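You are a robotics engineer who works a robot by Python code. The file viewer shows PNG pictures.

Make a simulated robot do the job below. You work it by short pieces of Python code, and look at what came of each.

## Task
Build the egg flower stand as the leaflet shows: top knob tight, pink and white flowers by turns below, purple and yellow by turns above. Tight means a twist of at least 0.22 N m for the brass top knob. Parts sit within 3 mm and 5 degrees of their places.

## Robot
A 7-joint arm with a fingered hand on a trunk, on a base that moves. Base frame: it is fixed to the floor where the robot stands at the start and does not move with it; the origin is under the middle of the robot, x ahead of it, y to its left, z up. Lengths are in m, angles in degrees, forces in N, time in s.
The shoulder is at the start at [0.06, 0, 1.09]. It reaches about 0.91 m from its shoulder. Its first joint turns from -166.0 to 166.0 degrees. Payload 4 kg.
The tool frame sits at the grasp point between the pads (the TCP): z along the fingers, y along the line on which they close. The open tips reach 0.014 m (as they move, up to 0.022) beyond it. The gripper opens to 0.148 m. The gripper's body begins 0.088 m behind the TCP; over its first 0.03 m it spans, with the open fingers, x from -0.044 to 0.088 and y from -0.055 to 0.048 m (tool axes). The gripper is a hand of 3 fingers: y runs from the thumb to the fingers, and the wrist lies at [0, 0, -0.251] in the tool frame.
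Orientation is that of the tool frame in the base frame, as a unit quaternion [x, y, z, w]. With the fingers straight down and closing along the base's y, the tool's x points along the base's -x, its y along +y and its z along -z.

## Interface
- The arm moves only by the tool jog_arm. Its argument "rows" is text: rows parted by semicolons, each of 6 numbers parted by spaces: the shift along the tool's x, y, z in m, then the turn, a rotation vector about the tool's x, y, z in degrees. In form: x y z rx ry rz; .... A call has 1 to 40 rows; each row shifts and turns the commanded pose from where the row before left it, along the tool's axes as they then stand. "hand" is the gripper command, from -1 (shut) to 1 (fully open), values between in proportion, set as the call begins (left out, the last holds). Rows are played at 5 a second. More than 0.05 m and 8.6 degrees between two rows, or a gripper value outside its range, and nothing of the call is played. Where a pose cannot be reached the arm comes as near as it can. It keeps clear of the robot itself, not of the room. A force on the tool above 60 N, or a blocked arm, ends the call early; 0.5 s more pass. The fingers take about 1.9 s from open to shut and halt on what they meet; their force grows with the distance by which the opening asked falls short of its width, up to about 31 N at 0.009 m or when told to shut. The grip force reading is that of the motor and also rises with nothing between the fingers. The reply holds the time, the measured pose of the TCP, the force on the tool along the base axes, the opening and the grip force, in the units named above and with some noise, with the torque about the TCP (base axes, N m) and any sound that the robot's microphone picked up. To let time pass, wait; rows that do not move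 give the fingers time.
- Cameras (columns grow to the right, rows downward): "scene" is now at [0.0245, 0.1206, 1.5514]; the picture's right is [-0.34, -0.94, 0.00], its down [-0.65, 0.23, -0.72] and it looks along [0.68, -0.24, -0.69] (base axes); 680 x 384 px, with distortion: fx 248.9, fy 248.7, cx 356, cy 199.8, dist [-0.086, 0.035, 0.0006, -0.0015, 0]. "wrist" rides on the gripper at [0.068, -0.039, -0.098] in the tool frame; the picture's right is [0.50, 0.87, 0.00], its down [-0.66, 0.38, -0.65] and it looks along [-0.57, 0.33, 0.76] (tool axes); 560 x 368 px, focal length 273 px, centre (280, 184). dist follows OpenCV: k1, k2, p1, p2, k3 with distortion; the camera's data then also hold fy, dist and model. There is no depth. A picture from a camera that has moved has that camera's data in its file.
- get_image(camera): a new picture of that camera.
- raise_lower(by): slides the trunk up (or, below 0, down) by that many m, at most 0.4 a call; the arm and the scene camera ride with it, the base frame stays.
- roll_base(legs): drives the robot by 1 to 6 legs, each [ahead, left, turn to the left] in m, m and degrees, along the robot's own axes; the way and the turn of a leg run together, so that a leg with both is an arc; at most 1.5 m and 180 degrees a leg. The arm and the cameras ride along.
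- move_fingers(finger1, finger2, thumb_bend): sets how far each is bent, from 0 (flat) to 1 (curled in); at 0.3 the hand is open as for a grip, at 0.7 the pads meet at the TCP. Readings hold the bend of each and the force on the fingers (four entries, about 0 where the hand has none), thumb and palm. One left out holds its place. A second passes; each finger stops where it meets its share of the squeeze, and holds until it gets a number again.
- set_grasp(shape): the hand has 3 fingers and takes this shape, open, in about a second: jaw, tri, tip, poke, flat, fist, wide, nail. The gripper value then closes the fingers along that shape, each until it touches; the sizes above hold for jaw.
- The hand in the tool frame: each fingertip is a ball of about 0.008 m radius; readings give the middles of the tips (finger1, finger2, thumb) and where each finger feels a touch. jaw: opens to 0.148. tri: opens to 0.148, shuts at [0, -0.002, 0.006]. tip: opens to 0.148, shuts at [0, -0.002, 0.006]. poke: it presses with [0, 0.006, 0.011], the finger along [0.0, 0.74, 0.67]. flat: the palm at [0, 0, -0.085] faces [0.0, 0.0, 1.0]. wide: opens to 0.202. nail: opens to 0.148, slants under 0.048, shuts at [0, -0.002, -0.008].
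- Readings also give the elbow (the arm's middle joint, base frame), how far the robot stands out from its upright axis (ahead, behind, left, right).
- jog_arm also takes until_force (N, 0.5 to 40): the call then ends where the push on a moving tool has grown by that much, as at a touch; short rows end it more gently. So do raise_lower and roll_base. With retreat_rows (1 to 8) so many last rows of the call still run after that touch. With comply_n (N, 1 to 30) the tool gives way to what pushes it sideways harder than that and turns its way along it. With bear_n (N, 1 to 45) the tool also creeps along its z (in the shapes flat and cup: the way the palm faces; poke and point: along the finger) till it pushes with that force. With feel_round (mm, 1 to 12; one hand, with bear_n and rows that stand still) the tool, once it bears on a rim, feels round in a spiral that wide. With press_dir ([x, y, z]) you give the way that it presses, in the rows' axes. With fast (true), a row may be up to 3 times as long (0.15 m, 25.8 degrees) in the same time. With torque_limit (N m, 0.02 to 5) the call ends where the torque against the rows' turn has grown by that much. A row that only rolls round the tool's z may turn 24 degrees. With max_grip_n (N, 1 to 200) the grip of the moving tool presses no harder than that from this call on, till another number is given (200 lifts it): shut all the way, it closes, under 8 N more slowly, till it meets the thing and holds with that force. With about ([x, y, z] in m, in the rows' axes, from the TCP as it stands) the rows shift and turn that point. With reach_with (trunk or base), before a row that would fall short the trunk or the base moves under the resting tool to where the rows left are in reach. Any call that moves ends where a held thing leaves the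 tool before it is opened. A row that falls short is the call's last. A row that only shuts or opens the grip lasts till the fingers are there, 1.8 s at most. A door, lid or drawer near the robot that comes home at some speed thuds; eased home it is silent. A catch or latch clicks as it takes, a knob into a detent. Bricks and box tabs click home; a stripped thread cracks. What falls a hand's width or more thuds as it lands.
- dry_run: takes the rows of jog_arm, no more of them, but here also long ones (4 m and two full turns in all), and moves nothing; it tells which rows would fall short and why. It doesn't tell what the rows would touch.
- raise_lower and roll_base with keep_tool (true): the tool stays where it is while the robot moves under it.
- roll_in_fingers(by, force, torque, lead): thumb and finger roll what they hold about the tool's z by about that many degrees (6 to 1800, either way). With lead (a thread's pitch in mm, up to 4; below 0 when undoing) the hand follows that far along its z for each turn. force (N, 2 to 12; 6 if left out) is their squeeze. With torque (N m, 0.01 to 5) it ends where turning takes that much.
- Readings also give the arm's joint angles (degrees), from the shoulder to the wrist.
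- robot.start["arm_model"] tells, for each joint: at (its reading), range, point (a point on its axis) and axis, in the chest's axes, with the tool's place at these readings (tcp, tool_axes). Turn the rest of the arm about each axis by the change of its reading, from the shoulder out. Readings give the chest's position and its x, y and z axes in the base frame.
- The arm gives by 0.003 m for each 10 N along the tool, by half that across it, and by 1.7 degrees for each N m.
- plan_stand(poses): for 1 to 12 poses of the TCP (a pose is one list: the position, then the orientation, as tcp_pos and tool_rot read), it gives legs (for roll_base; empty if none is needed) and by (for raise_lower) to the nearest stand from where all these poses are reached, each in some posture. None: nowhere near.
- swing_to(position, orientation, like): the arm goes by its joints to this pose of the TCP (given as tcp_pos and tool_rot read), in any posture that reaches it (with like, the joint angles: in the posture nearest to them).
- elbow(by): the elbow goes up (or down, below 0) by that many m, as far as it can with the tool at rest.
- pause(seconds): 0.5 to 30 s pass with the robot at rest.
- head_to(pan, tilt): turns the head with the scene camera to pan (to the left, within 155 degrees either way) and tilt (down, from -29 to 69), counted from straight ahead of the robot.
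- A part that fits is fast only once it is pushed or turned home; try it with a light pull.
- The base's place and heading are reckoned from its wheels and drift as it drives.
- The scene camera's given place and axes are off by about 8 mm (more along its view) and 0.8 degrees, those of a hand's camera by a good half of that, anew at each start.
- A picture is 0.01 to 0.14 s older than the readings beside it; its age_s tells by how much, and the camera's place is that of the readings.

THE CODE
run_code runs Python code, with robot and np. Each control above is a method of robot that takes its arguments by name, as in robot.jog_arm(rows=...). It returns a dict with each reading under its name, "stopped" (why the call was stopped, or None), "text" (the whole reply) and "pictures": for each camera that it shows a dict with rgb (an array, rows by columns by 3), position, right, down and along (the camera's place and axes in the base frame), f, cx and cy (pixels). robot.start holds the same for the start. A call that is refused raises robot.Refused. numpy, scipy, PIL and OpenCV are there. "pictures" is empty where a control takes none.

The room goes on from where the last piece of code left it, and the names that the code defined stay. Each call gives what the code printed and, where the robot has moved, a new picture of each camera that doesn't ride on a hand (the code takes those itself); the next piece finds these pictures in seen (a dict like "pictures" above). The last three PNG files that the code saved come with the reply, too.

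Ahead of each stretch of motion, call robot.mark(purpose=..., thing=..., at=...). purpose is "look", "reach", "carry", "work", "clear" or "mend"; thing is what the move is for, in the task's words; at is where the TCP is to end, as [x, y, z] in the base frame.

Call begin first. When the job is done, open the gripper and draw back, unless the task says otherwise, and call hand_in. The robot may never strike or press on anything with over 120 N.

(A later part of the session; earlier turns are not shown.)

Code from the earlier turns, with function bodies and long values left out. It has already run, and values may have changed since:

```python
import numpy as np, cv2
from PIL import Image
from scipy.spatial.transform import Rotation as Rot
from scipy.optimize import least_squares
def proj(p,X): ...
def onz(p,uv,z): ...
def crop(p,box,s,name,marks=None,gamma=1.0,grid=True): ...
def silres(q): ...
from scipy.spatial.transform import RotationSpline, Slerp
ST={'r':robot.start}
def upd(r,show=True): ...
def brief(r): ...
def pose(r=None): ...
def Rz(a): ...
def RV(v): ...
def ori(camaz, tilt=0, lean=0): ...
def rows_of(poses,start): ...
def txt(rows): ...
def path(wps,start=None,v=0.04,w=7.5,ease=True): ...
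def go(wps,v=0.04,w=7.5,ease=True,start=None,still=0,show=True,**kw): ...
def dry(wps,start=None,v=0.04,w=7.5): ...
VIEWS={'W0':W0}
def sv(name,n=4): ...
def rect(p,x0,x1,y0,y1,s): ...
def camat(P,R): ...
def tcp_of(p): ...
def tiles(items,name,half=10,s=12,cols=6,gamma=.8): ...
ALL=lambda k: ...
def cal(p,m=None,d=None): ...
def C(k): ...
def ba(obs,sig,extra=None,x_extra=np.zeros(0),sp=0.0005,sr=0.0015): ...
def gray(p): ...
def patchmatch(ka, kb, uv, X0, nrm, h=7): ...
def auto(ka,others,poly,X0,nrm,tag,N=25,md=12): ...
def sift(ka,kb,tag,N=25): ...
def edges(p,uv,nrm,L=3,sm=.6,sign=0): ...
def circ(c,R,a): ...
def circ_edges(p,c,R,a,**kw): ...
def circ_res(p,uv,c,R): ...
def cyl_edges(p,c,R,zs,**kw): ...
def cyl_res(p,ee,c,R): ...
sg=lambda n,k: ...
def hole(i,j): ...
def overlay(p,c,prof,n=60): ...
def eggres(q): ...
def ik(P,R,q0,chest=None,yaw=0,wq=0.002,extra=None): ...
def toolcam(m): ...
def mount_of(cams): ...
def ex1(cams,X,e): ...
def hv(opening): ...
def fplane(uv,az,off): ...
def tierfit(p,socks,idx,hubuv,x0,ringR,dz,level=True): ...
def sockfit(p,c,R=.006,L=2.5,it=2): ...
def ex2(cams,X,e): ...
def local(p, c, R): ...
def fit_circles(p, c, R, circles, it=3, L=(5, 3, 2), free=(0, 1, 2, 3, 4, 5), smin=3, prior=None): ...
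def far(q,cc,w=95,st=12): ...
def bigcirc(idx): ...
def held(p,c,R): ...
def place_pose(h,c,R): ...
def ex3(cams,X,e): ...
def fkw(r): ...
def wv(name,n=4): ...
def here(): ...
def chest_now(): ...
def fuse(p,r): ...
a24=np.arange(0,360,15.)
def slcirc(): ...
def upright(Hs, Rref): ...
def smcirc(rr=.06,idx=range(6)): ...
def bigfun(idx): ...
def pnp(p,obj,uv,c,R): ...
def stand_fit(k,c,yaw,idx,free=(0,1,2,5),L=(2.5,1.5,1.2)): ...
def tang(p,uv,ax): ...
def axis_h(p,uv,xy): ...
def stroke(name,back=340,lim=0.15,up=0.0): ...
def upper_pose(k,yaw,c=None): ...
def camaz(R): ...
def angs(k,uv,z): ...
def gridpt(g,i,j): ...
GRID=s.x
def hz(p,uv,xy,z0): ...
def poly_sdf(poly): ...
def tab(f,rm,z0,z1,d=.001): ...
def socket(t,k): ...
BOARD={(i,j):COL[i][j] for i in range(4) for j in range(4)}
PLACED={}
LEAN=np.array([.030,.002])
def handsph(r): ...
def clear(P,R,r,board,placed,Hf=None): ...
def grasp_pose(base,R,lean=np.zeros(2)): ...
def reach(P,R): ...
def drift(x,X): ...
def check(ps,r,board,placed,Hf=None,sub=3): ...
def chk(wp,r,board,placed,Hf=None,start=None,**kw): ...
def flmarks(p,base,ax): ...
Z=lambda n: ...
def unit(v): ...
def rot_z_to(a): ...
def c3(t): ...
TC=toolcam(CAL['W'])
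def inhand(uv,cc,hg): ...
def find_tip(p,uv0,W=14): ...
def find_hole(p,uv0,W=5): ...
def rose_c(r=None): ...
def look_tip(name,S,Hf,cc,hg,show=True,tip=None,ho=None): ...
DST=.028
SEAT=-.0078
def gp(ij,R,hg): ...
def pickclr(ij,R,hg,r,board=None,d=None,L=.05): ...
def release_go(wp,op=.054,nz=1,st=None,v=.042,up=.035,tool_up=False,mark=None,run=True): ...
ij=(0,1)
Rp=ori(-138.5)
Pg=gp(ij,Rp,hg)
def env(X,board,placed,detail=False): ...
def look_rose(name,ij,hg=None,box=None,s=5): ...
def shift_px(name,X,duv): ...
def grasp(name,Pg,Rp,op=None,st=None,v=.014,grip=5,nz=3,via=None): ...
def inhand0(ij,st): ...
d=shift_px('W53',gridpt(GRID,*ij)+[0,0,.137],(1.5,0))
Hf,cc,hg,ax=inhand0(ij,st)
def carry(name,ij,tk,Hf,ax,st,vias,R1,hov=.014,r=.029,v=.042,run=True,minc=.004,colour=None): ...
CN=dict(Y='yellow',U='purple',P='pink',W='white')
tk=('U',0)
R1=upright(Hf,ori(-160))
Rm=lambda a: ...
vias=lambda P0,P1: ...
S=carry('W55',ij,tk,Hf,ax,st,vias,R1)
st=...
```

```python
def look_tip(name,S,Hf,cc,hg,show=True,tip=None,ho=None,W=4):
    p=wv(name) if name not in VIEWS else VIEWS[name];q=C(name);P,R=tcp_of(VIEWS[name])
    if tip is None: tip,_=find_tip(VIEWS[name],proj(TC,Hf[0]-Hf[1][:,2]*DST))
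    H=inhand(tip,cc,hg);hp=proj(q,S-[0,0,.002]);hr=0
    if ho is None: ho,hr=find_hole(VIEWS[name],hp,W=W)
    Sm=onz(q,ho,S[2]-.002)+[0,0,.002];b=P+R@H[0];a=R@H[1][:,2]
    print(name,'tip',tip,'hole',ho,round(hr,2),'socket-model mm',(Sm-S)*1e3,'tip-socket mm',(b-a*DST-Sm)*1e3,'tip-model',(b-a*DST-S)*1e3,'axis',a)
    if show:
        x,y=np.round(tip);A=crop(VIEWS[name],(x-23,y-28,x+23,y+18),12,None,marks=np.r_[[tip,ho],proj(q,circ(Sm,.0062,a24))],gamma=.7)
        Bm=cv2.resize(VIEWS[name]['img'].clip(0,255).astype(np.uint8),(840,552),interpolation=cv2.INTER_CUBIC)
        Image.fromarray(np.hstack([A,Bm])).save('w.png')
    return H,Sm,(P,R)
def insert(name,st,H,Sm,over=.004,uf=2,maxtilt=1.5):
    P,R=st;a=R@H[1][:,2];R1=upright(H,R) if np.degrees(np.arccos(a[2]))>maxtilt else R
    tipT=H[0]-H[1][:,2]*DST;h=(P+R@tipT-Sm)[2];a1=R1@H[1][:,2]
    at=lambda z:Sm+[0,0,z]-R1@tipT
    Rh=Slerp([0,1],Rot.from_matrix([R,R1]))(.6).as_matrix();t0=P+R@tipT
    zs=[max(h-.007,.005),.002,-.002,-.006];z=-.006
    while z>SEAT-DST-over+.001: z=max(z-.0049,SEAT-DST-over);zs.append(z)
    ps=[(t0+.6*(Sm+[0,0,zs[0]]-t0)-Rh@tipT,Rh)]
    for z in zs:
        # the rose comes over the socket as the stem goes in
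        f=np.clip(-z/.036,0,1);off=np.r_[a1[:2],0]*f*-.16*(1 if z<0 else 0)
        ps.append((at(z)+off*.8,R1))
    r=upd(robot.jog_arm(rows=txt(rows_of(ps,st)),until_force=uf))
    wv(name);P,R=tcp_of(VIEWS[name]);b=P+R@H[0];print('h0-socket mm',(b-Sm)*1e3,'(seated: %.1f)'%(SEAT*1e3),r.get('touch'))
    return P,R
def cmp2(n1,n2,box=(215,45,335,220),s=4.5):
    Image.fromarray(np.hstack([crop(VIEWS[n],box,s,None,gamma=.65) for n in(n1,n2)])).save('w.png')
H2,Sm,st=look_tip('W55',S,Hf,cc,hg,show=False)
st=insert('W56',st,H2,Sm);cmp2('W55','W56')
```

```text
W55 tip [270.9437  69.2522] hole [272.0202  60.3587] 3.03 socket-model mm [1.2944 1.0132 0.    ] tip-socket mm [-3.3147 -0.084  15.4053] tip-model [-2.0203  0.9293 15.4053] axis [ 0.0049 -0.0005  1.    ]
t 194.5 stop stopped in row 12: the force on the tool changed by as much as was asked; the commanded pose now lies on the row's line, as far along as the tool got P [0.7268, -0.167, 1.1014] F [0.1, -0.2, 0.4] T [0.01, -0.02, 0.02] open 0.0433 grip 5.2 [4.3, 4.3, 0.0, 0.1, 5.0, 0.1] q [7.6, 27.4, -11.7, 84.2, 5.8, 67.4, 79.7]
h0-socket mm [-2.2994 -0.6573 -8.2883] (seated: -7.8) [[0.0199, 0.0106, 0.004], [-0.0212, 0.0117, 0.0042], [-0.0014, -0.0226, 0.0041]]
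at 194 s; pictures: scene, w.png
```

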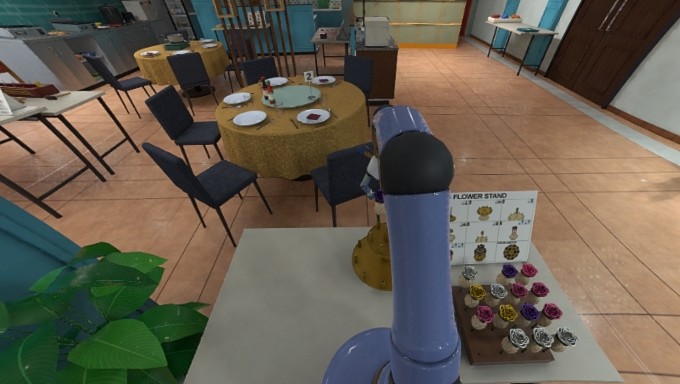

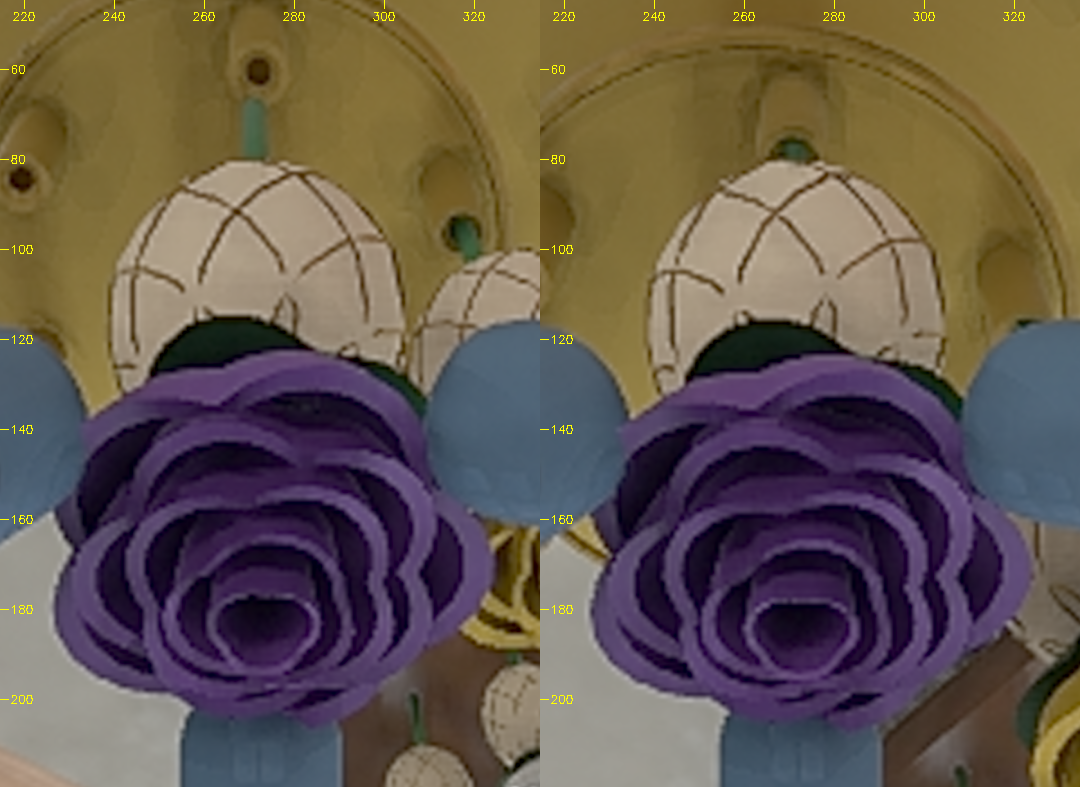

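```python
def let_go(tk,st,op=.054,up=None):
    PLACED[tk]=ST['col']
    robot.mark(purpose='clear',thing=CN[ST['col']]+' flower',at=list(map(float,st[0]+([0,0,.04] if up is None else up))))
    return upd(robot.jog_arm(rows=Z(1),hand=hv(op)))
def next_pick(name,tk,st,ij,Rp,hg,vias,op=.054,up=np.array([0,0,.045]),d=np.array([0,0,.03]),run=True,minc=.003):
    Pg=gp(ij,Rp,hg);wp=[(st[0]+up,st[1])]+vias(st[0],Pg)+[(Pg+d,Rp)]
    ps,_=path(wp,st,v=.042);PL=dict(PLACED);c0=check([st]+ps,op/2+.008,BOARD,PL);PL[tk]='x';c=check(ps[1:],op/2+.008,BOARD,PL);print('others',c0,'\nall, later rows',c,len(ps))
    if not run or min(c[0][0],c0[0][0])<minc: print(robot.dry_run(rows=txt(rows_of(ps,st)))['text']);return None,None
    if tk not in PLACED: let_go(tk,st,op,up)
    robot.mark(purpose='reach',thing=CN[BOARD[ij]]+' flower',at=list(map(float,Pg)))
    go(wp,start=st,v=.042)
    s2=look_rose(name,ij);print('to grasp',(s2[0]-Pg)*1e3);return Pg,s2
ij=(1,0);hg=.130
print([(a,round(pickclr(ij,ori(a),hg,.033)[0]*1e3,1)) for a in range(-185,-150,3)])
Rp=ori(-168.5)
vias=lambda P0,Pg:[(P0+[-.07,-.035,.05],ori(-162)),(np.array([.53,-.285,1.11]),ori(-165)),(Pg+[.02,.012,.09],ori(-168))]
Pg,s2=next_pick('W57',tk,st,ij,Rp,hg,vias)
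```

```text
[(-185, np.float64(-4.1)), (-182, np.float64(-2.8)), (-179, np.float64(-1.3)), (-176, np.float64(0.3)), (-173, np.float64(2.1)), (-170, np.float64(3.9)), (-167, np.float64(4.0)), (-164, np.float64(2.1)), (-161, np.float64(0.4)), (-158, np.float64(-1.2)), (-155, np.float64(-2.6)), (-152, np.float64(-3.8))]
others ((np.float64(0.0117), ('U', 5), 12, 'row', 0), 'reach', np.float64(0.379), np.float64(0.554)) 
all, later rows ((np.float64(0.0171), (1, 0), 0, 'row', 12), 'reach', np.float64(0.379), np.float64(0.554)) 15
t 195.8 stop None P [0.7269, -0.167, 1.1016] F [0.3, 0.0, -0.2] T [0.01, 0.0, -0.02] open 0.0543 grip 0.0 [0.0, 0.1, 0.1, 0.0, 0.1, 0.0] q [7.6, 27.4, -11.7, 84.2, 5.8, 67.4, 79.7]
t 199.2 stop None P [0.4103, -0.3646, 0.9404] F [0.1, 0.3, -0.4] T [-0.02, 0.05, -0.01] open 0.0542 grip 0.0 [0.0, 0.0, 0.0, 0.1, 0.0, 0.0] q [42.9, 26.0, -23.5, 123.0, 18.1, 34.4, 28.9]
   err mm [1.3724 0.7978 0.0675] deg [ 0.1132 -0.0184  0.3104]
to grasp [ 1.0834  0.1473 30.6322]
at 199 s; pictures: scene, w.png
```

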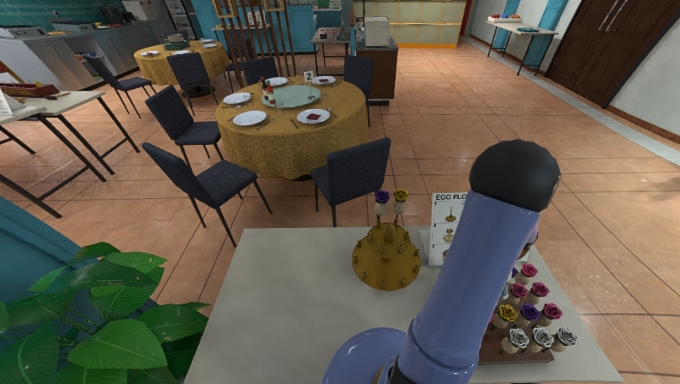

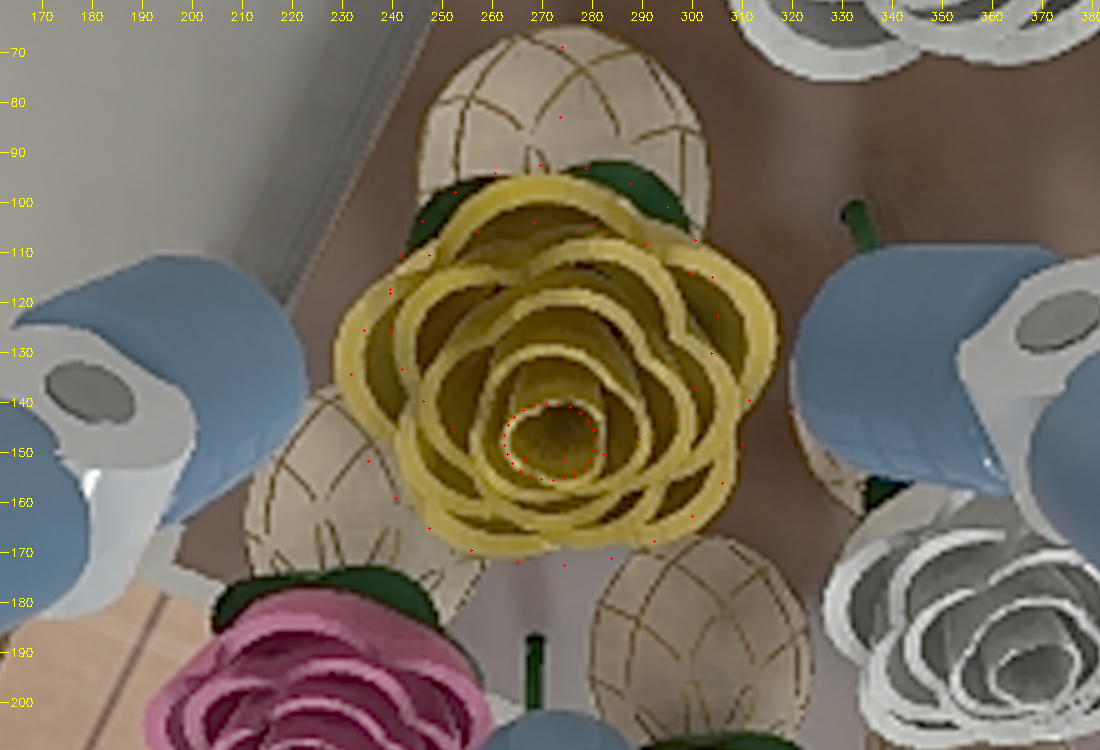

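```python
def grasp_ok():
    t=ST['r'].get('touch');f=ST['r']['finger forces']
    return t is not None and all(x is not None for x in t) and min(f[0],f[1],f[4])>2 and .034<ST['r']['opening']<.048
d=shift_px('W57',gridpt(GRID,*ij)+[0,0,.137],(1.,0))
st=grasp('W58',Pg+d,Rp,op=.050,st=s2)
assert grasp_ok()
Hf,cc,hg,ax=inhand0(ij,st)
tk=('U',1);R1=upright(Hf,ori(-120));Rm=lambda a:upright(Hf,ori(a))
vias=lambda P0,P1:[(P0+ax*.11+[0,.003,0],st[1]),(np.array([.47,-.28,1.12]),Rm(-152)),(np.array([.60,-.145,1.178]),Rm(-130)),(P1+[-.012,.003,.02],Rm(-121))]
S=carry('W59',ij,tk,Hf,ax,st,vias,R1)
if S is not None: H2,Sm,st=look_tip('W59',S,Hf,cc,hg)
```

```text
t 200.6 stop None P [0.4077, -0.3665, 0.9095] F [0.1, 0.2, -0.3] T [-0.01, 0.03, -0.02] open 0.0481 grip 0.1 [0.1, 0.0, 0.0, 0.0, 0.0, 0.0] q [45.4, 30.3, -21.0, 123.4, 21.4, 29.8, 26.4]
   err mm [-1.3432 -0.5462 -0.8325] deg [ 0.     -0.     -0.3869]
t 201.8 stop None P [0.4078, -0.3666, 0.9094] F [0.4, 0.4, -0.5] T [-0.03, 0.01, 0.01] open 0.0411 grip 5.0 [4.3, 4.3, 0.0, 0.0, 5.0, 0.0] q [45.4, 30.3, -20.9, 123.4, 21.4, 29.8, 26.4]
touch [[0.021, 0.0124, 0.0036], [-0.02, 0.0112, 0.0045], [0.001, -0.0223, 0.0047]] tips [[0.0259, 0.0157, 0.005], [-0.025, 0.0151, 0.0073], [0.0002, -0.027, 0.0058]]
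R 0.023219417864204034 h [0.1311 0.1302 0.13  ] lean [ 0.0254 -0.0126]
check ((np.float64(0.0115), 'stand', 148, 'row', 14), 'reach', np.float64(0.382), np.float64(0.516)) rows 18
t 205.8 stop None P [0.6843, -0.1241, 1.1461] F [0.7, -0.9, -1.0] T [-0.01, 0.05, 0.0] open 0.041 grip 5.2 [4.4, 4.0, 0.0, 0.0, 4.5, 0.0] q [8.7, 16.8, -4.6, 91.2, 2.1, 70.9, 46.4]
   err mm [-0.456  -0.5741 -2.3078] deg [-0.3271  0.0059  0.0137] [[0.021, 0.0123, 0.0039], [-0.0198, 0.0116, 0.0047], [0.0011, -0.0223, 0.0051]]
W59 tip [274.9168  70.08  ] hole [271.5869  61.9936] 3.13 socket-model mm [-0.5116  1.1521  0.    ] tip-socket mm [ 1.0885 -4.2692 12.2335] tip-model [ 0.5768 -3.1171 12.2335] axis [-0.0039  0.0193  0.9998]
at 206 s; pictures: scene, w.png
```

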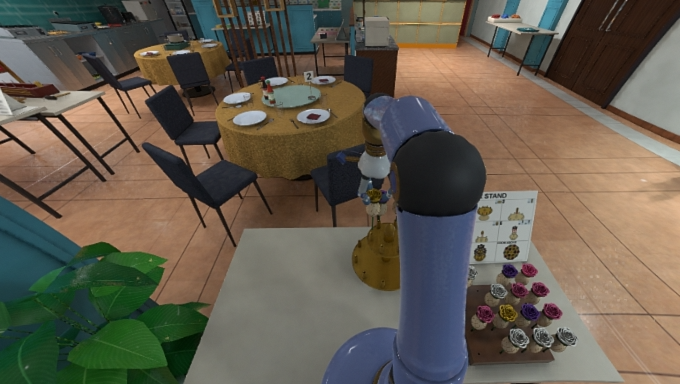

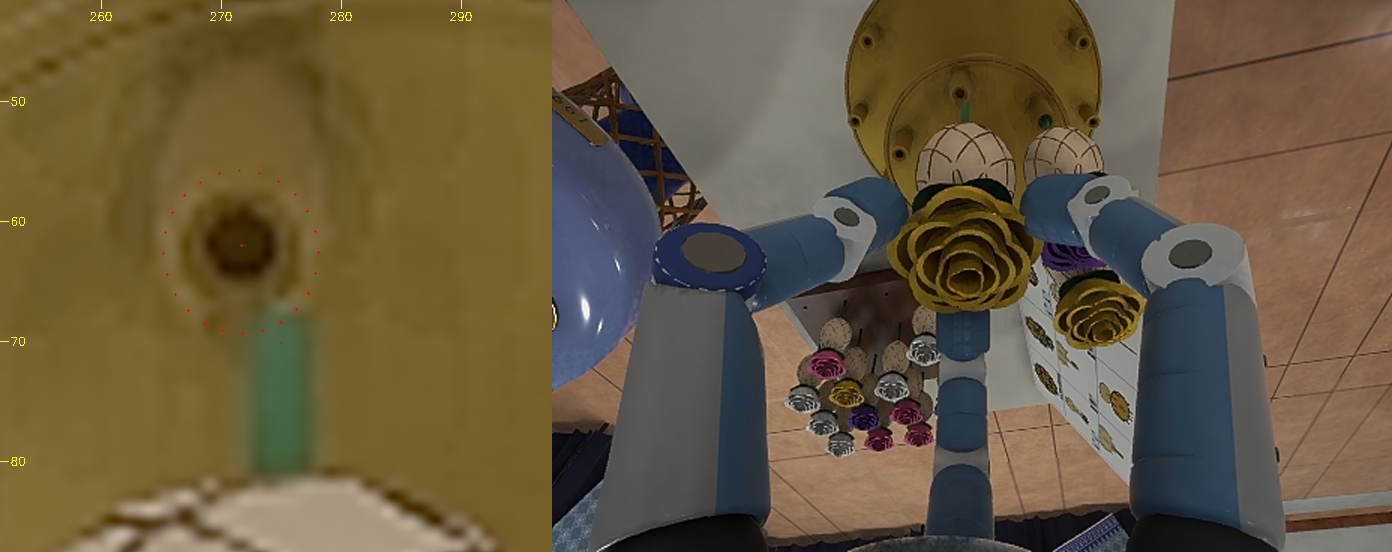

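```python
st=insert('W60',st,H2,Sm);cmp2('W59','W60')
```

```text
t 209.0 stop stopped in row 12: the force on the tool changed by as much as was asked; the commanded pose now lies on the row's line, as far along as the tool got P [0.6843, -0.1198, 1.098] F [-0.1, 0.3, -0.4] T [-0.01, 0.01, -0.01] open 0.0416 grip 4.5 [4.5, 3.9, 0.0, 0.0, 5.2, 0.0] q [8.4, 18.9, -4.5, 97.1, 2.4, 62.7, 46.5]
h0-socket mm [ 1.3514 -0.1372 -8.1569] (seated: -7.8) [[0.0207, 0.0122, 0.0041], [-0.0198, 0.0107, 0.004], [0.0013, -0.0214, 0.0048]]
at 209 s; pictures: scene, w.png
```

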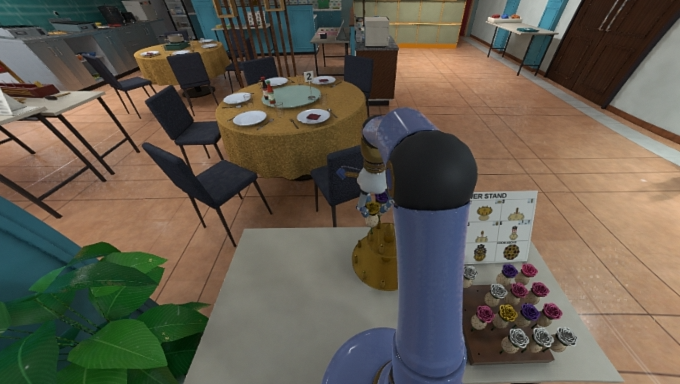

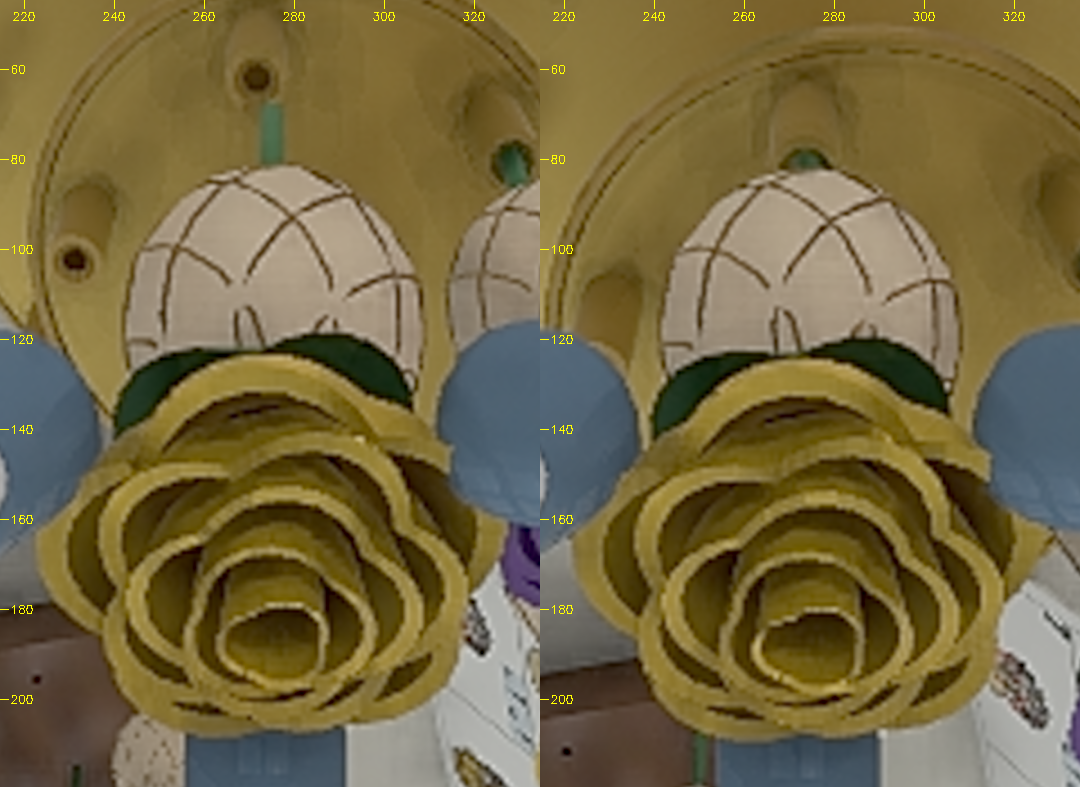

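```python
ij=(0,2);hg=.128
print([(a,round(pickclr(ij,ori(a),hg,.034)[0]*1e3,1)) for a in range(-60,-10,5)])
Rp=ori(-40)
vias=lambda P0,Pg:[(P0+[-.06,-.05,.05],ori(-108)),(np.array([.54,-.31,1.12]),ori(-78)),(Pg+[.02,.03,.09],ori(-45))]
next_pick('W61',tk,st,ij,Rp,hg,vias,run=False)
```

```text
[(-60, np.float64(-3.4)), (-55, np.float64(-0.5)), (-50, np.float64(2.8)), (-45, np.float64(6.4)), (-40, np.float64(10.2)), (-35, np.float64(14.0)), (-30, np.float64(12.4)), (-25, np.float64(8.6)), (-20, np.float64(4.8)), (-15, np.float64(1.3))]
others ((np.float64(0.0123), ('U', 0), 0, 'row', 0), 'reach', np.float64(0.465), np.float64(0.525)) 
all, later rows ((np.float64(0.0155), (0, 2), 12, 'row', 14), 'reach', np.float64(0.465), np.float64(0.525)) 17
every row is in reach
fingertips at the last pose, as now bent (base frame): [[0.435, -0.488, 0.933], [0.451, -0.535, 0.933], [0.404, -0.526, 0.933]]
at 209 s; pictures: scene
```

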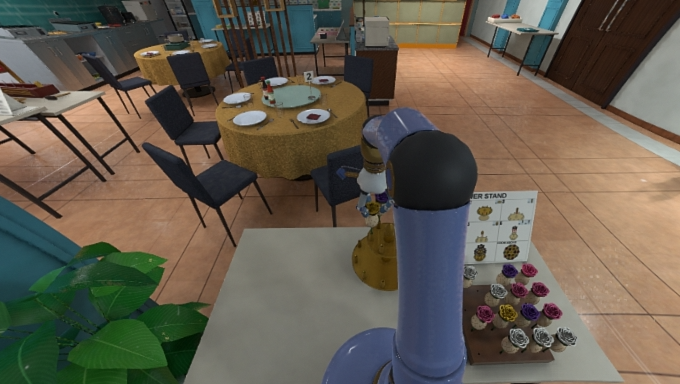

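```python
Rp=ori(-37)
Pg,s2=next_pick('W61',tk,st,ij,Rp,hg,vias)
```

```text
others ((np.float64(0.0123), ('U', 0), 0, 'row', 0), 'reach', np.float64(0.465), np.float64(0.525)) 
all, later rows ((np.float64(0.0155), (0, 2), 12, 'row', 14), 'reach', np.float64(0.465), np.float64(0.525)) 17
t 210.1 stop None P [0.6843, -0.1198, 1.0981] F [1.0, -0.1, 0.2] T [0.01, 0.03, 0.02] open 0.0539 grip 0.1 [0.1, 0.0, 0.0, 0.0, 0.0, 0.0] q [8.4, 18.9, -4.5, 97.1, 2.4, 62.7, 46.5]
t 214.1 stop None P [0.4294, -0.5167, 0.9385] F [-0.6, 0.7, -0.4] T [0.0, 0.0, -0.02] open 0.0544 grip 0.0 [0.0, 0.1, 0.0, 0.0, 0.0, 0.0] q [63.5, 43.0, -7.7, 88.2, 7.1, 49.3, -96.7]
   err mm [-0.2361 -0.5157  0.1675] deg [-0.0309 -0.2543  0.0012]
to grasp [ 0.1085 -0.2772 30.4797]
at 214 s; pictures: scene, w.png
```

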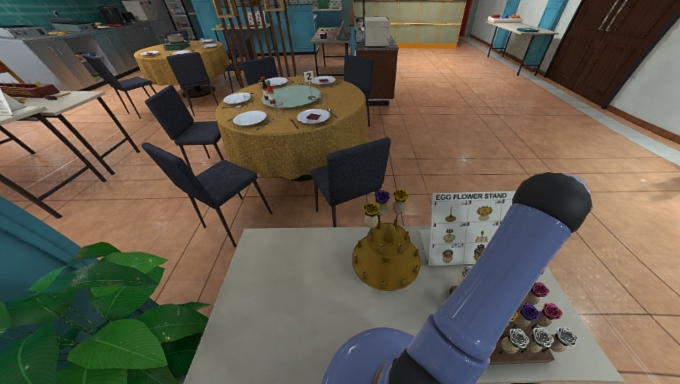

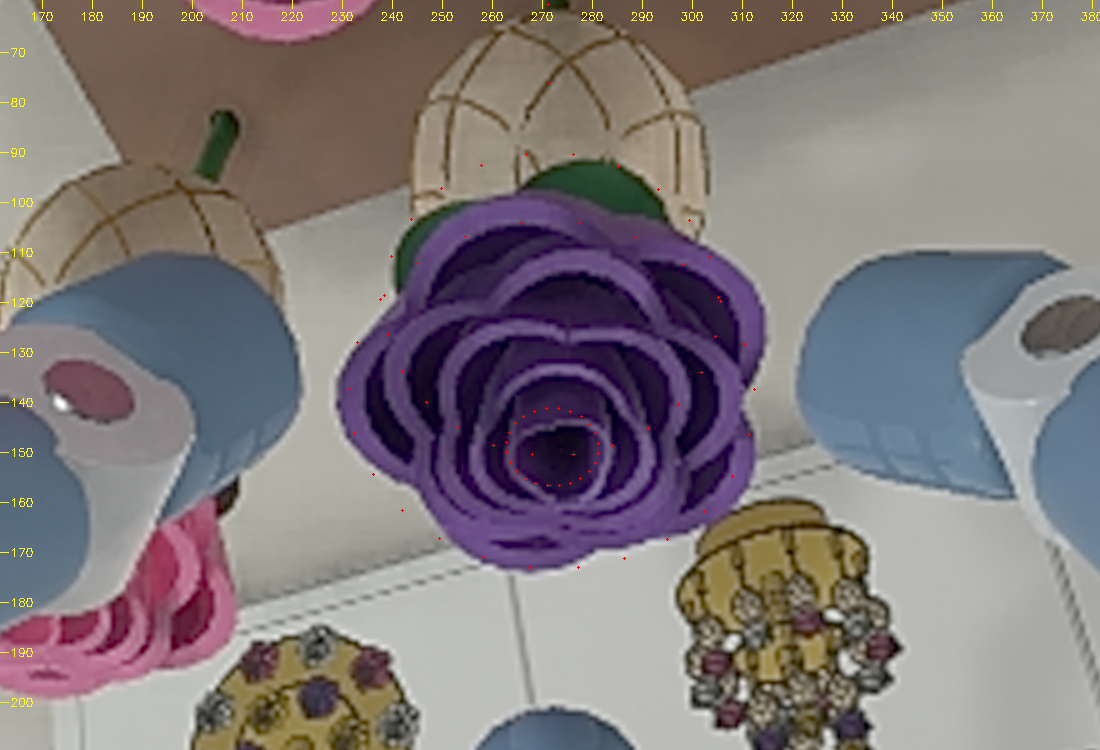

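```python
d=shift_px('W61',gridpt(GRID,*ij)+[0,0,.137],(1.2,2.3))
st=grasp('W62',Pg+d,Rp,st=s2)
assert grasp_ok()
Hf,cc,hg,ax=inhand0(ij,st)
tk=('U',4);R1=upright(Hf,ori(-48));Rm=lambda a:upright(Hf,ori(a))
vias=lambda P0,P1:[(P0+ax*.11+[.004,.002,0],st[1]),(np.array([.49,-.44,1.11]),Rm(-40)),(np.array([.58,-.32,1.172]),Rm(-45)),(P1+[-.009,-.011,.02],Rm(-48))]
S=carry('W63',ij,tk,Hf,ax,st,vias,R1)
if S is not None: H2,Sm,st=look_tip('W63',S,Hf,cc,hg)
```

```text
t 215.6 stop None P [0.4311, -0.5176, 0.9082] F [0.5, 0.1, -1.1] T [0.0, 0.0, 0.0] open 0.0544 grip 0.0 [0.0, 0.1, 0.1, 0.0, 0.0, 0.0] q [63.8, 46.2, -7.2, 88.3, 7.5, 45.9, -96.8]
   err mm [-0.0716 -1.0228 -0.1325] deg [-0.0309 -0.2543  0.0012]
t 216.9 stop None P [0.4313, -0.5176, 0.9077] F [-0.5, -0.2, -0.1] T [0.0, -0.02, -0.02] open 0.0421 grip 4.8 [4.8, 4.4, 0.1, 0.0, 4.6, 0.0] q [63.8, 46.3, -7.2, 88.3, 7.5, 45.9, -96.8]
touch [[0.0198, 0.0125, 0.0036], [-0.0191, 0.012, 0.0041], [-0.0006, -0.0219, 0.0046]] tips [[0.025, 0.0153, 0.0056], [-0.0247, 0.0146, 0.0053], [-0.0006, -0.0267, 0.0062]]
R 0.022623203929726717 h [0.1294 0.1289 0.1283] lean [ 0.0432 -0.0042]
check ((np.float64(0.0115), 'stand', 148, 'row', 13), 'reach', np.float64(0.513), np.float64(0.541)) rows 17
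t 220.6 stop None P [0.6501, -0.2352, 1.1457] F [0.6, -0.3, -1.0] T [0.0, -0.01, 0.04] open 0.0392 grip 5.2 [5.0, 4.6, 0.0, 0.0, 4.6, 0.1] q [27.3, 16.8, 0.5, 91.6, 0.2, 69.4, -39.3]
   err mm [ 0.5285  2.0242 -1.0975] deg [-0.0745  0.3867  0.3364] [[0.02, 0.0131, 0.0041], [-0.0188, 0.0129, 0.0043], [-0.0016, -0.0217, 0.0054]]
W63 tip [273.8175  61.1785] hole [270.1751  54.2246] 3.07 socket-model mm [-0.4491  0.5087  0.    ] tip-socket mm [ 3.4157  1.1893 12.5353] tip-model [ 2.9666  1.6979 12.5353] axis [-0.0168  0.0014  0.9999]
at 221 s; pictures: scene, w.png
```

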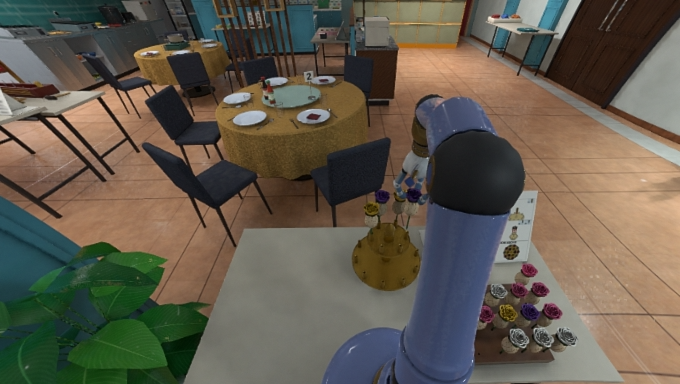

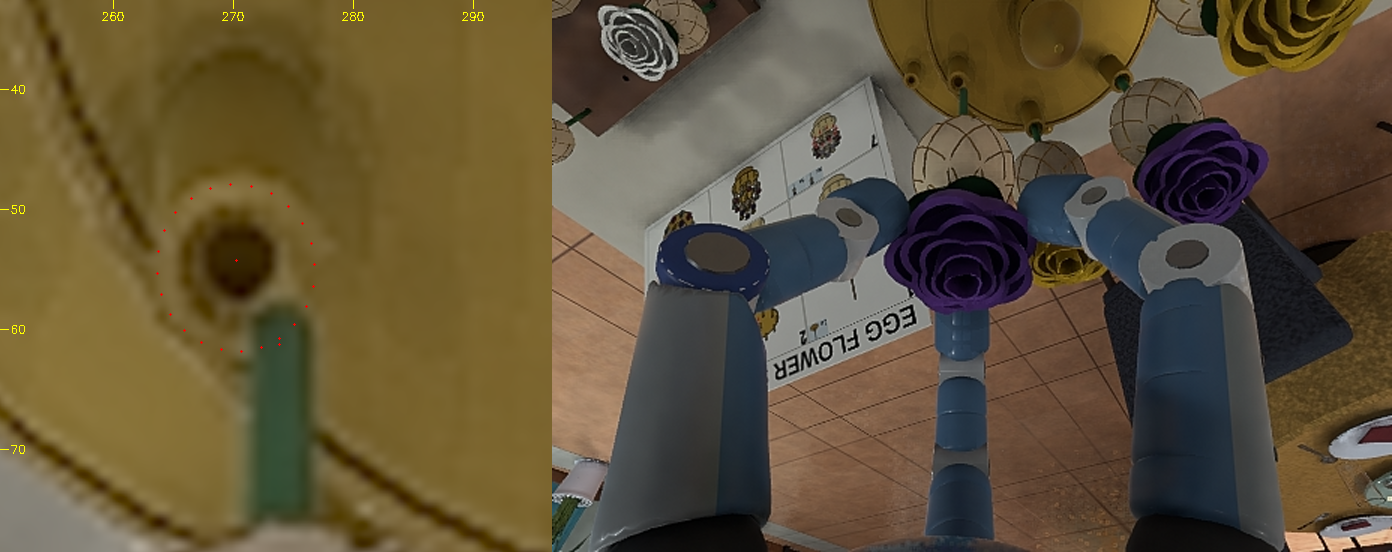

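```python
st=insert('W64',st,H2,Sm);cmp2('W63','W64')
```

```text
t 223.7 stop stopped in row 12: the force on the tool changed by as much as was asked; the commanded pose now lies on the row's line, as far along as the tool got P [0.6501, -0.236, 1.0975] F [0.8, -0.9, -0.7] T [-0.03, 0.03, 0.0] open 0.0397 grip 4.9 [5.3, 5.5, 0.0, 0.0, 4.2, 0.1] q [27.4, 18.9, 0.3, 97.3, 0.3, 61.5, -39.6]
h0-socket mm [ 2.62   -0.3717 -7.7195] (seated: -7.8) [[0.0203, 0.0132, 0.0041], [-0.0195, 0.0124, 0.004], [-0.0001, -0.0202, 0.005]]
at 224 s; pictures: scene, w.png
```

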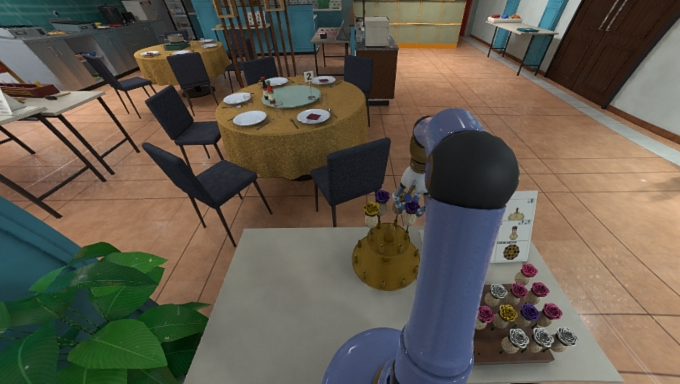

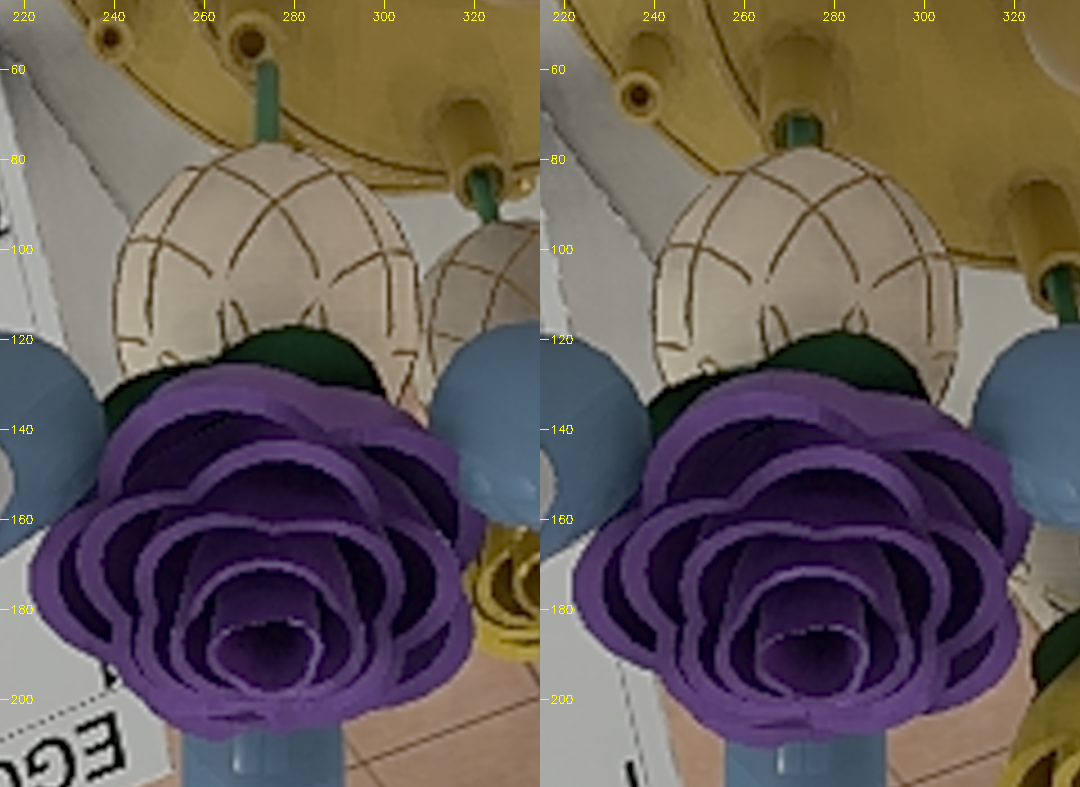

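```python
ij=(2,1);res=[]
for a in np.arange(-138.7,-40,5):
  for tilt in (0,8,12,17):
    for f in ((0,) if tilt==0 else (0,120,240)):
        R=ori(a,tilt,a+f)
        c=pickclr(ij,R,.131,.032,d=-R[:,2]*.5+np.array([0,0,.5]),L=.03)
        res.append((round(c[0]*1e3,1),round(a,1),tilt,f,c[1],c[2],round(reach(gp(ij,R,.131),R),3)))
for tilt in (0,8,12,17):
    print(sorted([x for x in res if x[2]==tilt],reverse=True)[:4])
```

```text
[(np.float64(-2.2), np.float64(-123.7), 0, 0, (2, 2), 15, np.float64(0.388)), (np.float64(-2.4), np.float64(-63.7), 0, 0, (3, 1), 27, np.float64(0.388)), (np.float64(-2.5), np.float64(-93.7), 0, 0, (3, 1), 27, np.float64(0.388)), (np.float64(-3.8), np.float64(-128.7), 0, 0, (1, 1), 3, np.float64(0.388))]
[(np.float64(0.2), np.float64(-123.7), 8, 240, (2, 2), 14, np.float64(0.354)), (np.float64(0.1), np.float64(-63.7), 8, 0, (3, 1), 26, np.float64(0.423)), (np.float64(-0.0), np.float64(-93.7), 8, 120, (3, 1), 26, np.float64(0.381)), (np.float64(-1.2), np.float64(-128.7), 8, 240, (1, 1), 2, np.float64(0.353))]
[(np.float64(1.0), np.float64(-123.7), 12, 240, (2, 2), 13, np.float64(0.337)), (np.float64(0.9), np.float64(-63.7), 12, 0, (3, 1), 25, np.float64(0.44)), (np.float64(0.9), np.float64(-93.7), 12, 120, (3, 1), 25, np.float64(0.379)), (np.float64(-0.3), np.float64(-128.7), 12, 240, (1, 1), 1, np.float64(0.336))]
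[(np.float64(2.2), np.float64(-123.7), 17, 240, (2, 2), 13, np.float64(0.316)), (np.float64(2.1), np.float64(-63.7), 17, 0, (3, 1), 25, np.float64(0.461)), (np.float64(2.0), np.float64(-93.7), 17, 120, (3, 1), 25, np.float64(0.377)), (np.float64(0.9), np.float64(-128.7), 17, 240, (1, 1), 1, np.float64(0.314))]
at 224 s; pictures: none, as the robot has not moved
```

```python
az2=lambda a:np.array([np.cos(np.radians(a)),np.sin(np.radians(a)),0])
B={k:v for k,v in BOARD.items() if k!=ij}
for tilt in (0,8,12):
  for hg in (.128,.130):
    for dl,r in [(0,.032),(.003,.0335),(.005,.0343),(.007,.035)]:
        R=ori(-123.7,tilt,116.3);P=gp(ij,R,hg)+az2(116.3)*dl;d=unit(-R[:,2]*.5+np.array([0,0,.5]))
        c=min(clear(P+d*s,R,r,B,PLACED) for s in np.linspace(0,.03,7));o=min(clear(P+d*s,R,r,{ij:1},{}) for s in np.linspace(0,.03,7))
        print(tilt,hg,dl,r,'neigh %.1f'%(c[0]*1e3),c[1:],'own %.1f'%(o[0]*1e3),o[2])
```

```text
0 0.128 0 0.032 neigh -3.8 ((2, 2), 15) own 1.8 0
0 0.128 0.003 0.0335 neigh -2.3 ((2, 2), 15) own 1.8 0
0 0.128 0.005 0.0343 neigh -1.1 ((2, 2), 15) own 1.8 0
0 0.128 0.007 0.035 neigh 0.1 ((2, 2), 15) own 1.8 0
0 0.13 0 0.032 neigh -2.7 ((2, 2), 15) own 1.6 0
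0 0.13 0.003 0.0335 neigh -1.3 ((2, 2), 15) own 1.7 0
0 0.13 0.005 0.0343 neigh -0.1 ((2, 2), 15) own 1.6 0
0 0.13 0.007 0.035 neigh 1.2 ((2, 2), 15) own 1.6 0
8 0.128 0 0.032 neigh -1.3 ((2, 2), 14) own 1.3 0
8 0.128 0.003 0.0335 neigh 0.2 ((2, 2), 14) own 1.5 0
8 0.128 0.005 0.0343 neigh 1.5 ((2, 2), 14) own 1.4 0
8 0.128 0.007 0.035 neigh 2.8 ((2, 2), 14) own 1.4 0
8 0.13 0 0.032 neigh -0.3 ((2, 2), 14) own 1.6 0
8 0.13 0.003 0.0335 neigh 1.1 ((2, 2), 14) own 1.7 0
8 0.13 0.005 0.0343 neigh 2.3 ((2, 2), 14) own 1.7 0
8 0.13 0.007 0.035 neigh 3.6 ((2, 2), 14) own 1.7 0
12 0.128 0 0.032 neigh -0.1 ((2, 2), 14) own 1.3 0
12 0.128 0.003 0.0335 neigh 1.4 ((2, 2), 14) own 1.4 0
12 0.128 0.005 0.0343 neigh 2.7 ((2, 2), 14) own 1.4 0
12 0.128 0.007 0.035 neigh 4.0 ((2, 2), 14) own 1.4 0
12 0.13 0 0.032 neigh 0.7 ((2, 2), 13) own 1.6 0
12 0.13 0.003 0.0335 neigh 2.2 ((2, 2), 13) own 1.7 0
12 0.13 0.005 0.0343 neigh 3.4 ((2, 2), 13) own 1.7 0
12 0.13 0.007 0.035 neigh 4.8 ((2, 2), 13) own 1.6 0
at 224 s; pictures: none, as the robot has not moved
```

```python
def Rcone(h): return np.minimum(.0222+.36*(np.asarray(h)-.128),.0238)
def inhand0(ij,st):
    P0,R0=st;b0=gridpt(GRID,*ij);t=np.array(ST['r']['touch'],float);W=P0+t@R0.T;h=W[:,2]-b0[2];hg=h.mean()
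    s=least_squares(lambda x:np.r_[np.linalg.norm(W[:,:2]-b0[:2]-np.outer(h,x[:2]),axis=1)-Rcone(h)-x[2]],[.03,0,0])
    cw=b0+np.r_[s.x[:2]*hg,hg];ax=unit(cw-b0);print('dR',round(s.x[2],4),'h',h,'lean',ax[:2])
    return (R0.T@(b0-P0),R0.T@rot_z_to(ax)),R0.T@(cw-P0),hg,ax
hg=.129;Rp=ori(-123.7,12,116.3);off=az2(116.3)*.004;dd=unit(-Rp[:,2]*.5+np.array([0,0,.5]))
vias=lambda P0,Pg:[(P0+[-.06,-.035,.04],ori(-62,2,116.3)),(np.array([.47,-.33,1.08]),ori(-95,7,116.3)),(Pg+[.012,.018,.085],ori(-120,11.5,116.3))]
next_pick('W65',tk,st,ij,Rp,hg,vias,d=off+dd*.028,run=False)
```

```text
others ((np.float64(0.015), (2, 1), 24, 'row', 15), 'reach', np.float64(0.332), np.float64(0.51)) 
all, later rows ((np.float64(0.015), (2, 1), 24, 'row', 13), 'reach', np.float64(0.332), np.float64(0.51)) 16
every row is in reach
fingertips at the last pose, as now bent (base frame): [[0.347, -0.403, 0.935], [0.303, -0.424, 0.935], [0.307, -0.378, 0.926]]
at 224 s; pictures: scene
```

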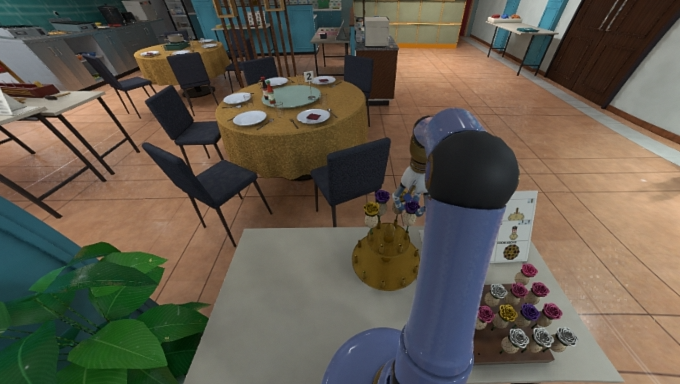

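```python
Pg,s2=next_pick('W65',tk,st,ij,Rp,hg,vias,op=.052,d=off+dd*.028)
print(ST['r']['fingertips'])
q=C('W65');m=np.concatenate([flmarks(q,gridpt(GRID,*k),np.r_[LEAN,1])[:48] for k in [(2,1),(2,2),(1,1),(3,1),(2,0)]])
crop(VIEWS['W65'],(120,20,440,260),3.6,'w2.png',marks=m,gamma=.6);
```

```text
others ((np.float64(0.0143), (2, 1), 24, 'row', 15), 'reach', np.float64(0.332), np.float64(0.51)) 
all, later rows ((np.float64(0.0143), (2, 1), 24, 'row', 13), 'reach', np.float64(0.332), np.float64(0.51)) 16
t 224.9 stop None P [0.6503, -0.2361, 1.0976] F [0.1, 0.1, -0.1] T [0.02, 0.02, -0.02] open 0.0503 grip 0.0 [0.1, 0.0, 0.0, 0.1, 0.1, 0.1] q [27.4, 18.9, 0.3, 97.3, 0.3, 61.5, -39.6]
t 228.7 stop None P [0.3169, -0.3994, 0.9365] F [0.6, -0.4, 0.2] T [0.01, 0.0, 0.0] open 0.0503 grip 0.1 [0.1, 0.0, 0.0, 0.0, 0.0, 0.0] q [65.6, 21.0, -16.2, 132.9, 30.8, 17.8, -45.1]
   err mm [-2.106   1.3824 -0.5589] deg [ 0.1853  0.1315 -0.0469]
to grasp [-4.7901  7.4944 27.7578]
[[0.0286, 0.0169, 0.0055], [-0.0287, 0.0169, 0.0063], [0.001, -0.0347, 0.0064]]
at 229 s; pictures: scene, w.png, w2.png
```

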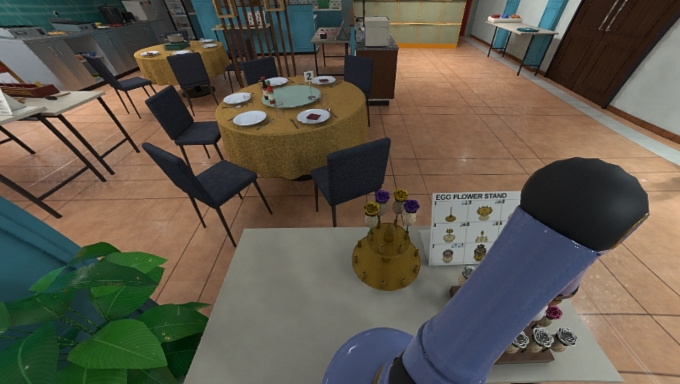

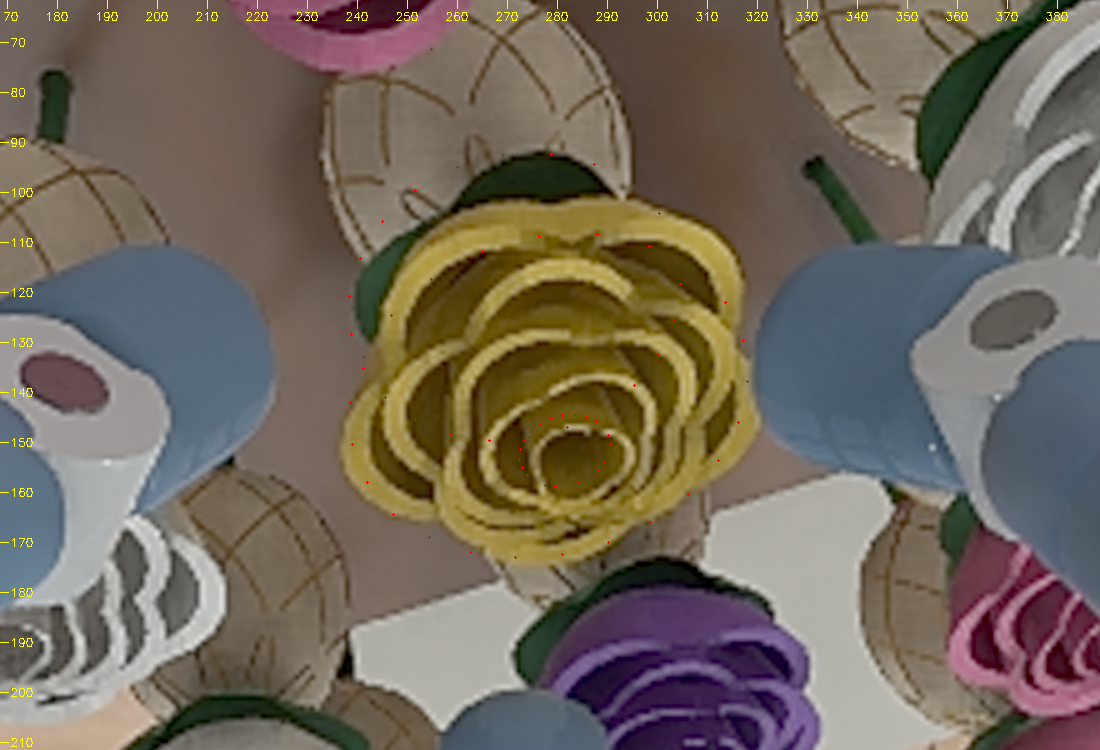

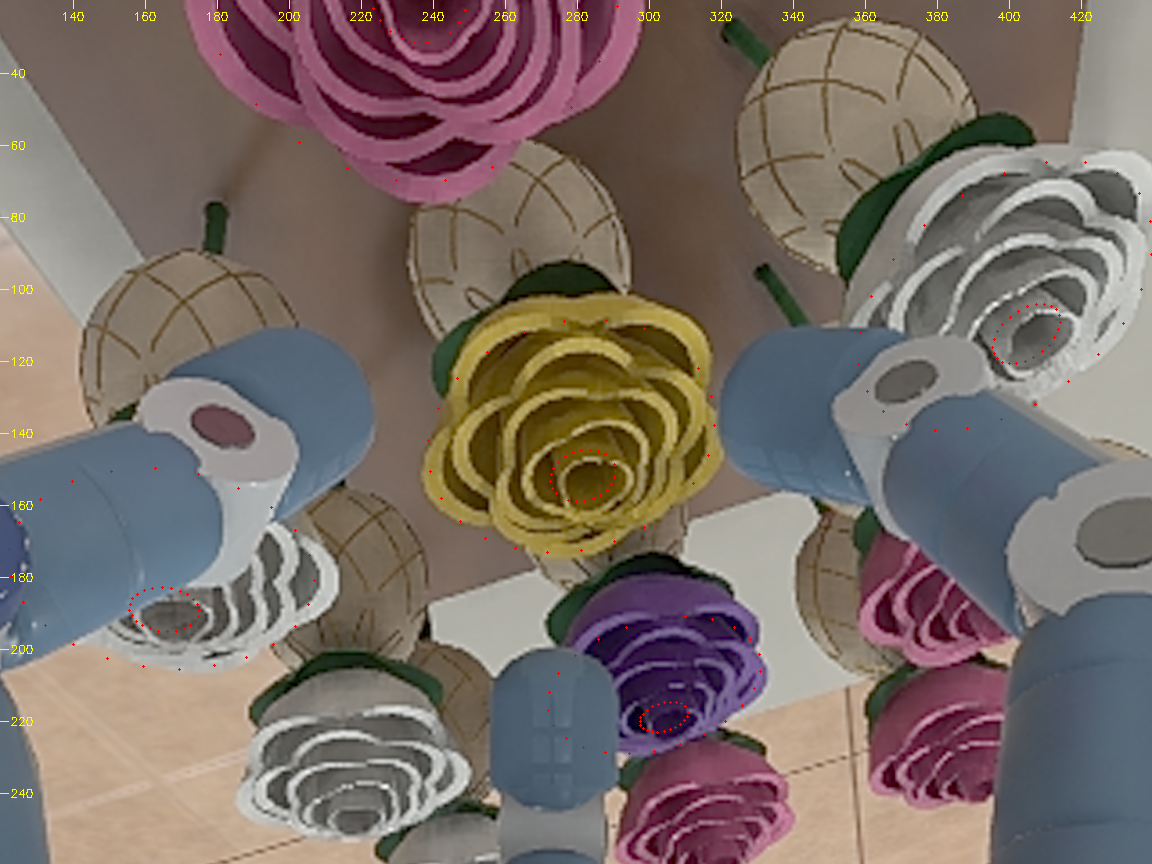

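```python
d=shift_px('W65',gridpt(GRID,*ij)+[0,0,.137],(1.3,1.5));off=az2(116.3)*.0032
Pt=Pg+d+off
r=go([(Pt+dd*.012,Rp),(Pt,Rp)],start=s2,v=.009)
print(r.get('touch'))
P,R=look_rose('W66',ij,box=(120,40,440,280),s=3.6);print((P-Pt)*1e3)
```

```text
t 230.1 stop None P [0.3208, -0.4057, 0.9093] F [0.0, 0.0, -0.5] T [-0.01, 0.04, 0.04] open 0.0503 grip 0.1 [0.1, 0.0, 0.1, 0.1, 0.1, 0.0] q [71.4, 25.5, -9.5, 132.3, 35.8, 12.8, -50.1]
   err mm [ 0.1969 -0.1732  0.0877] deg [-0.4377 -0.2605 -0.1251]
None
[ 0.6472 -0.264   1.0948]
at 230 s; pictures: scene, w.png
```

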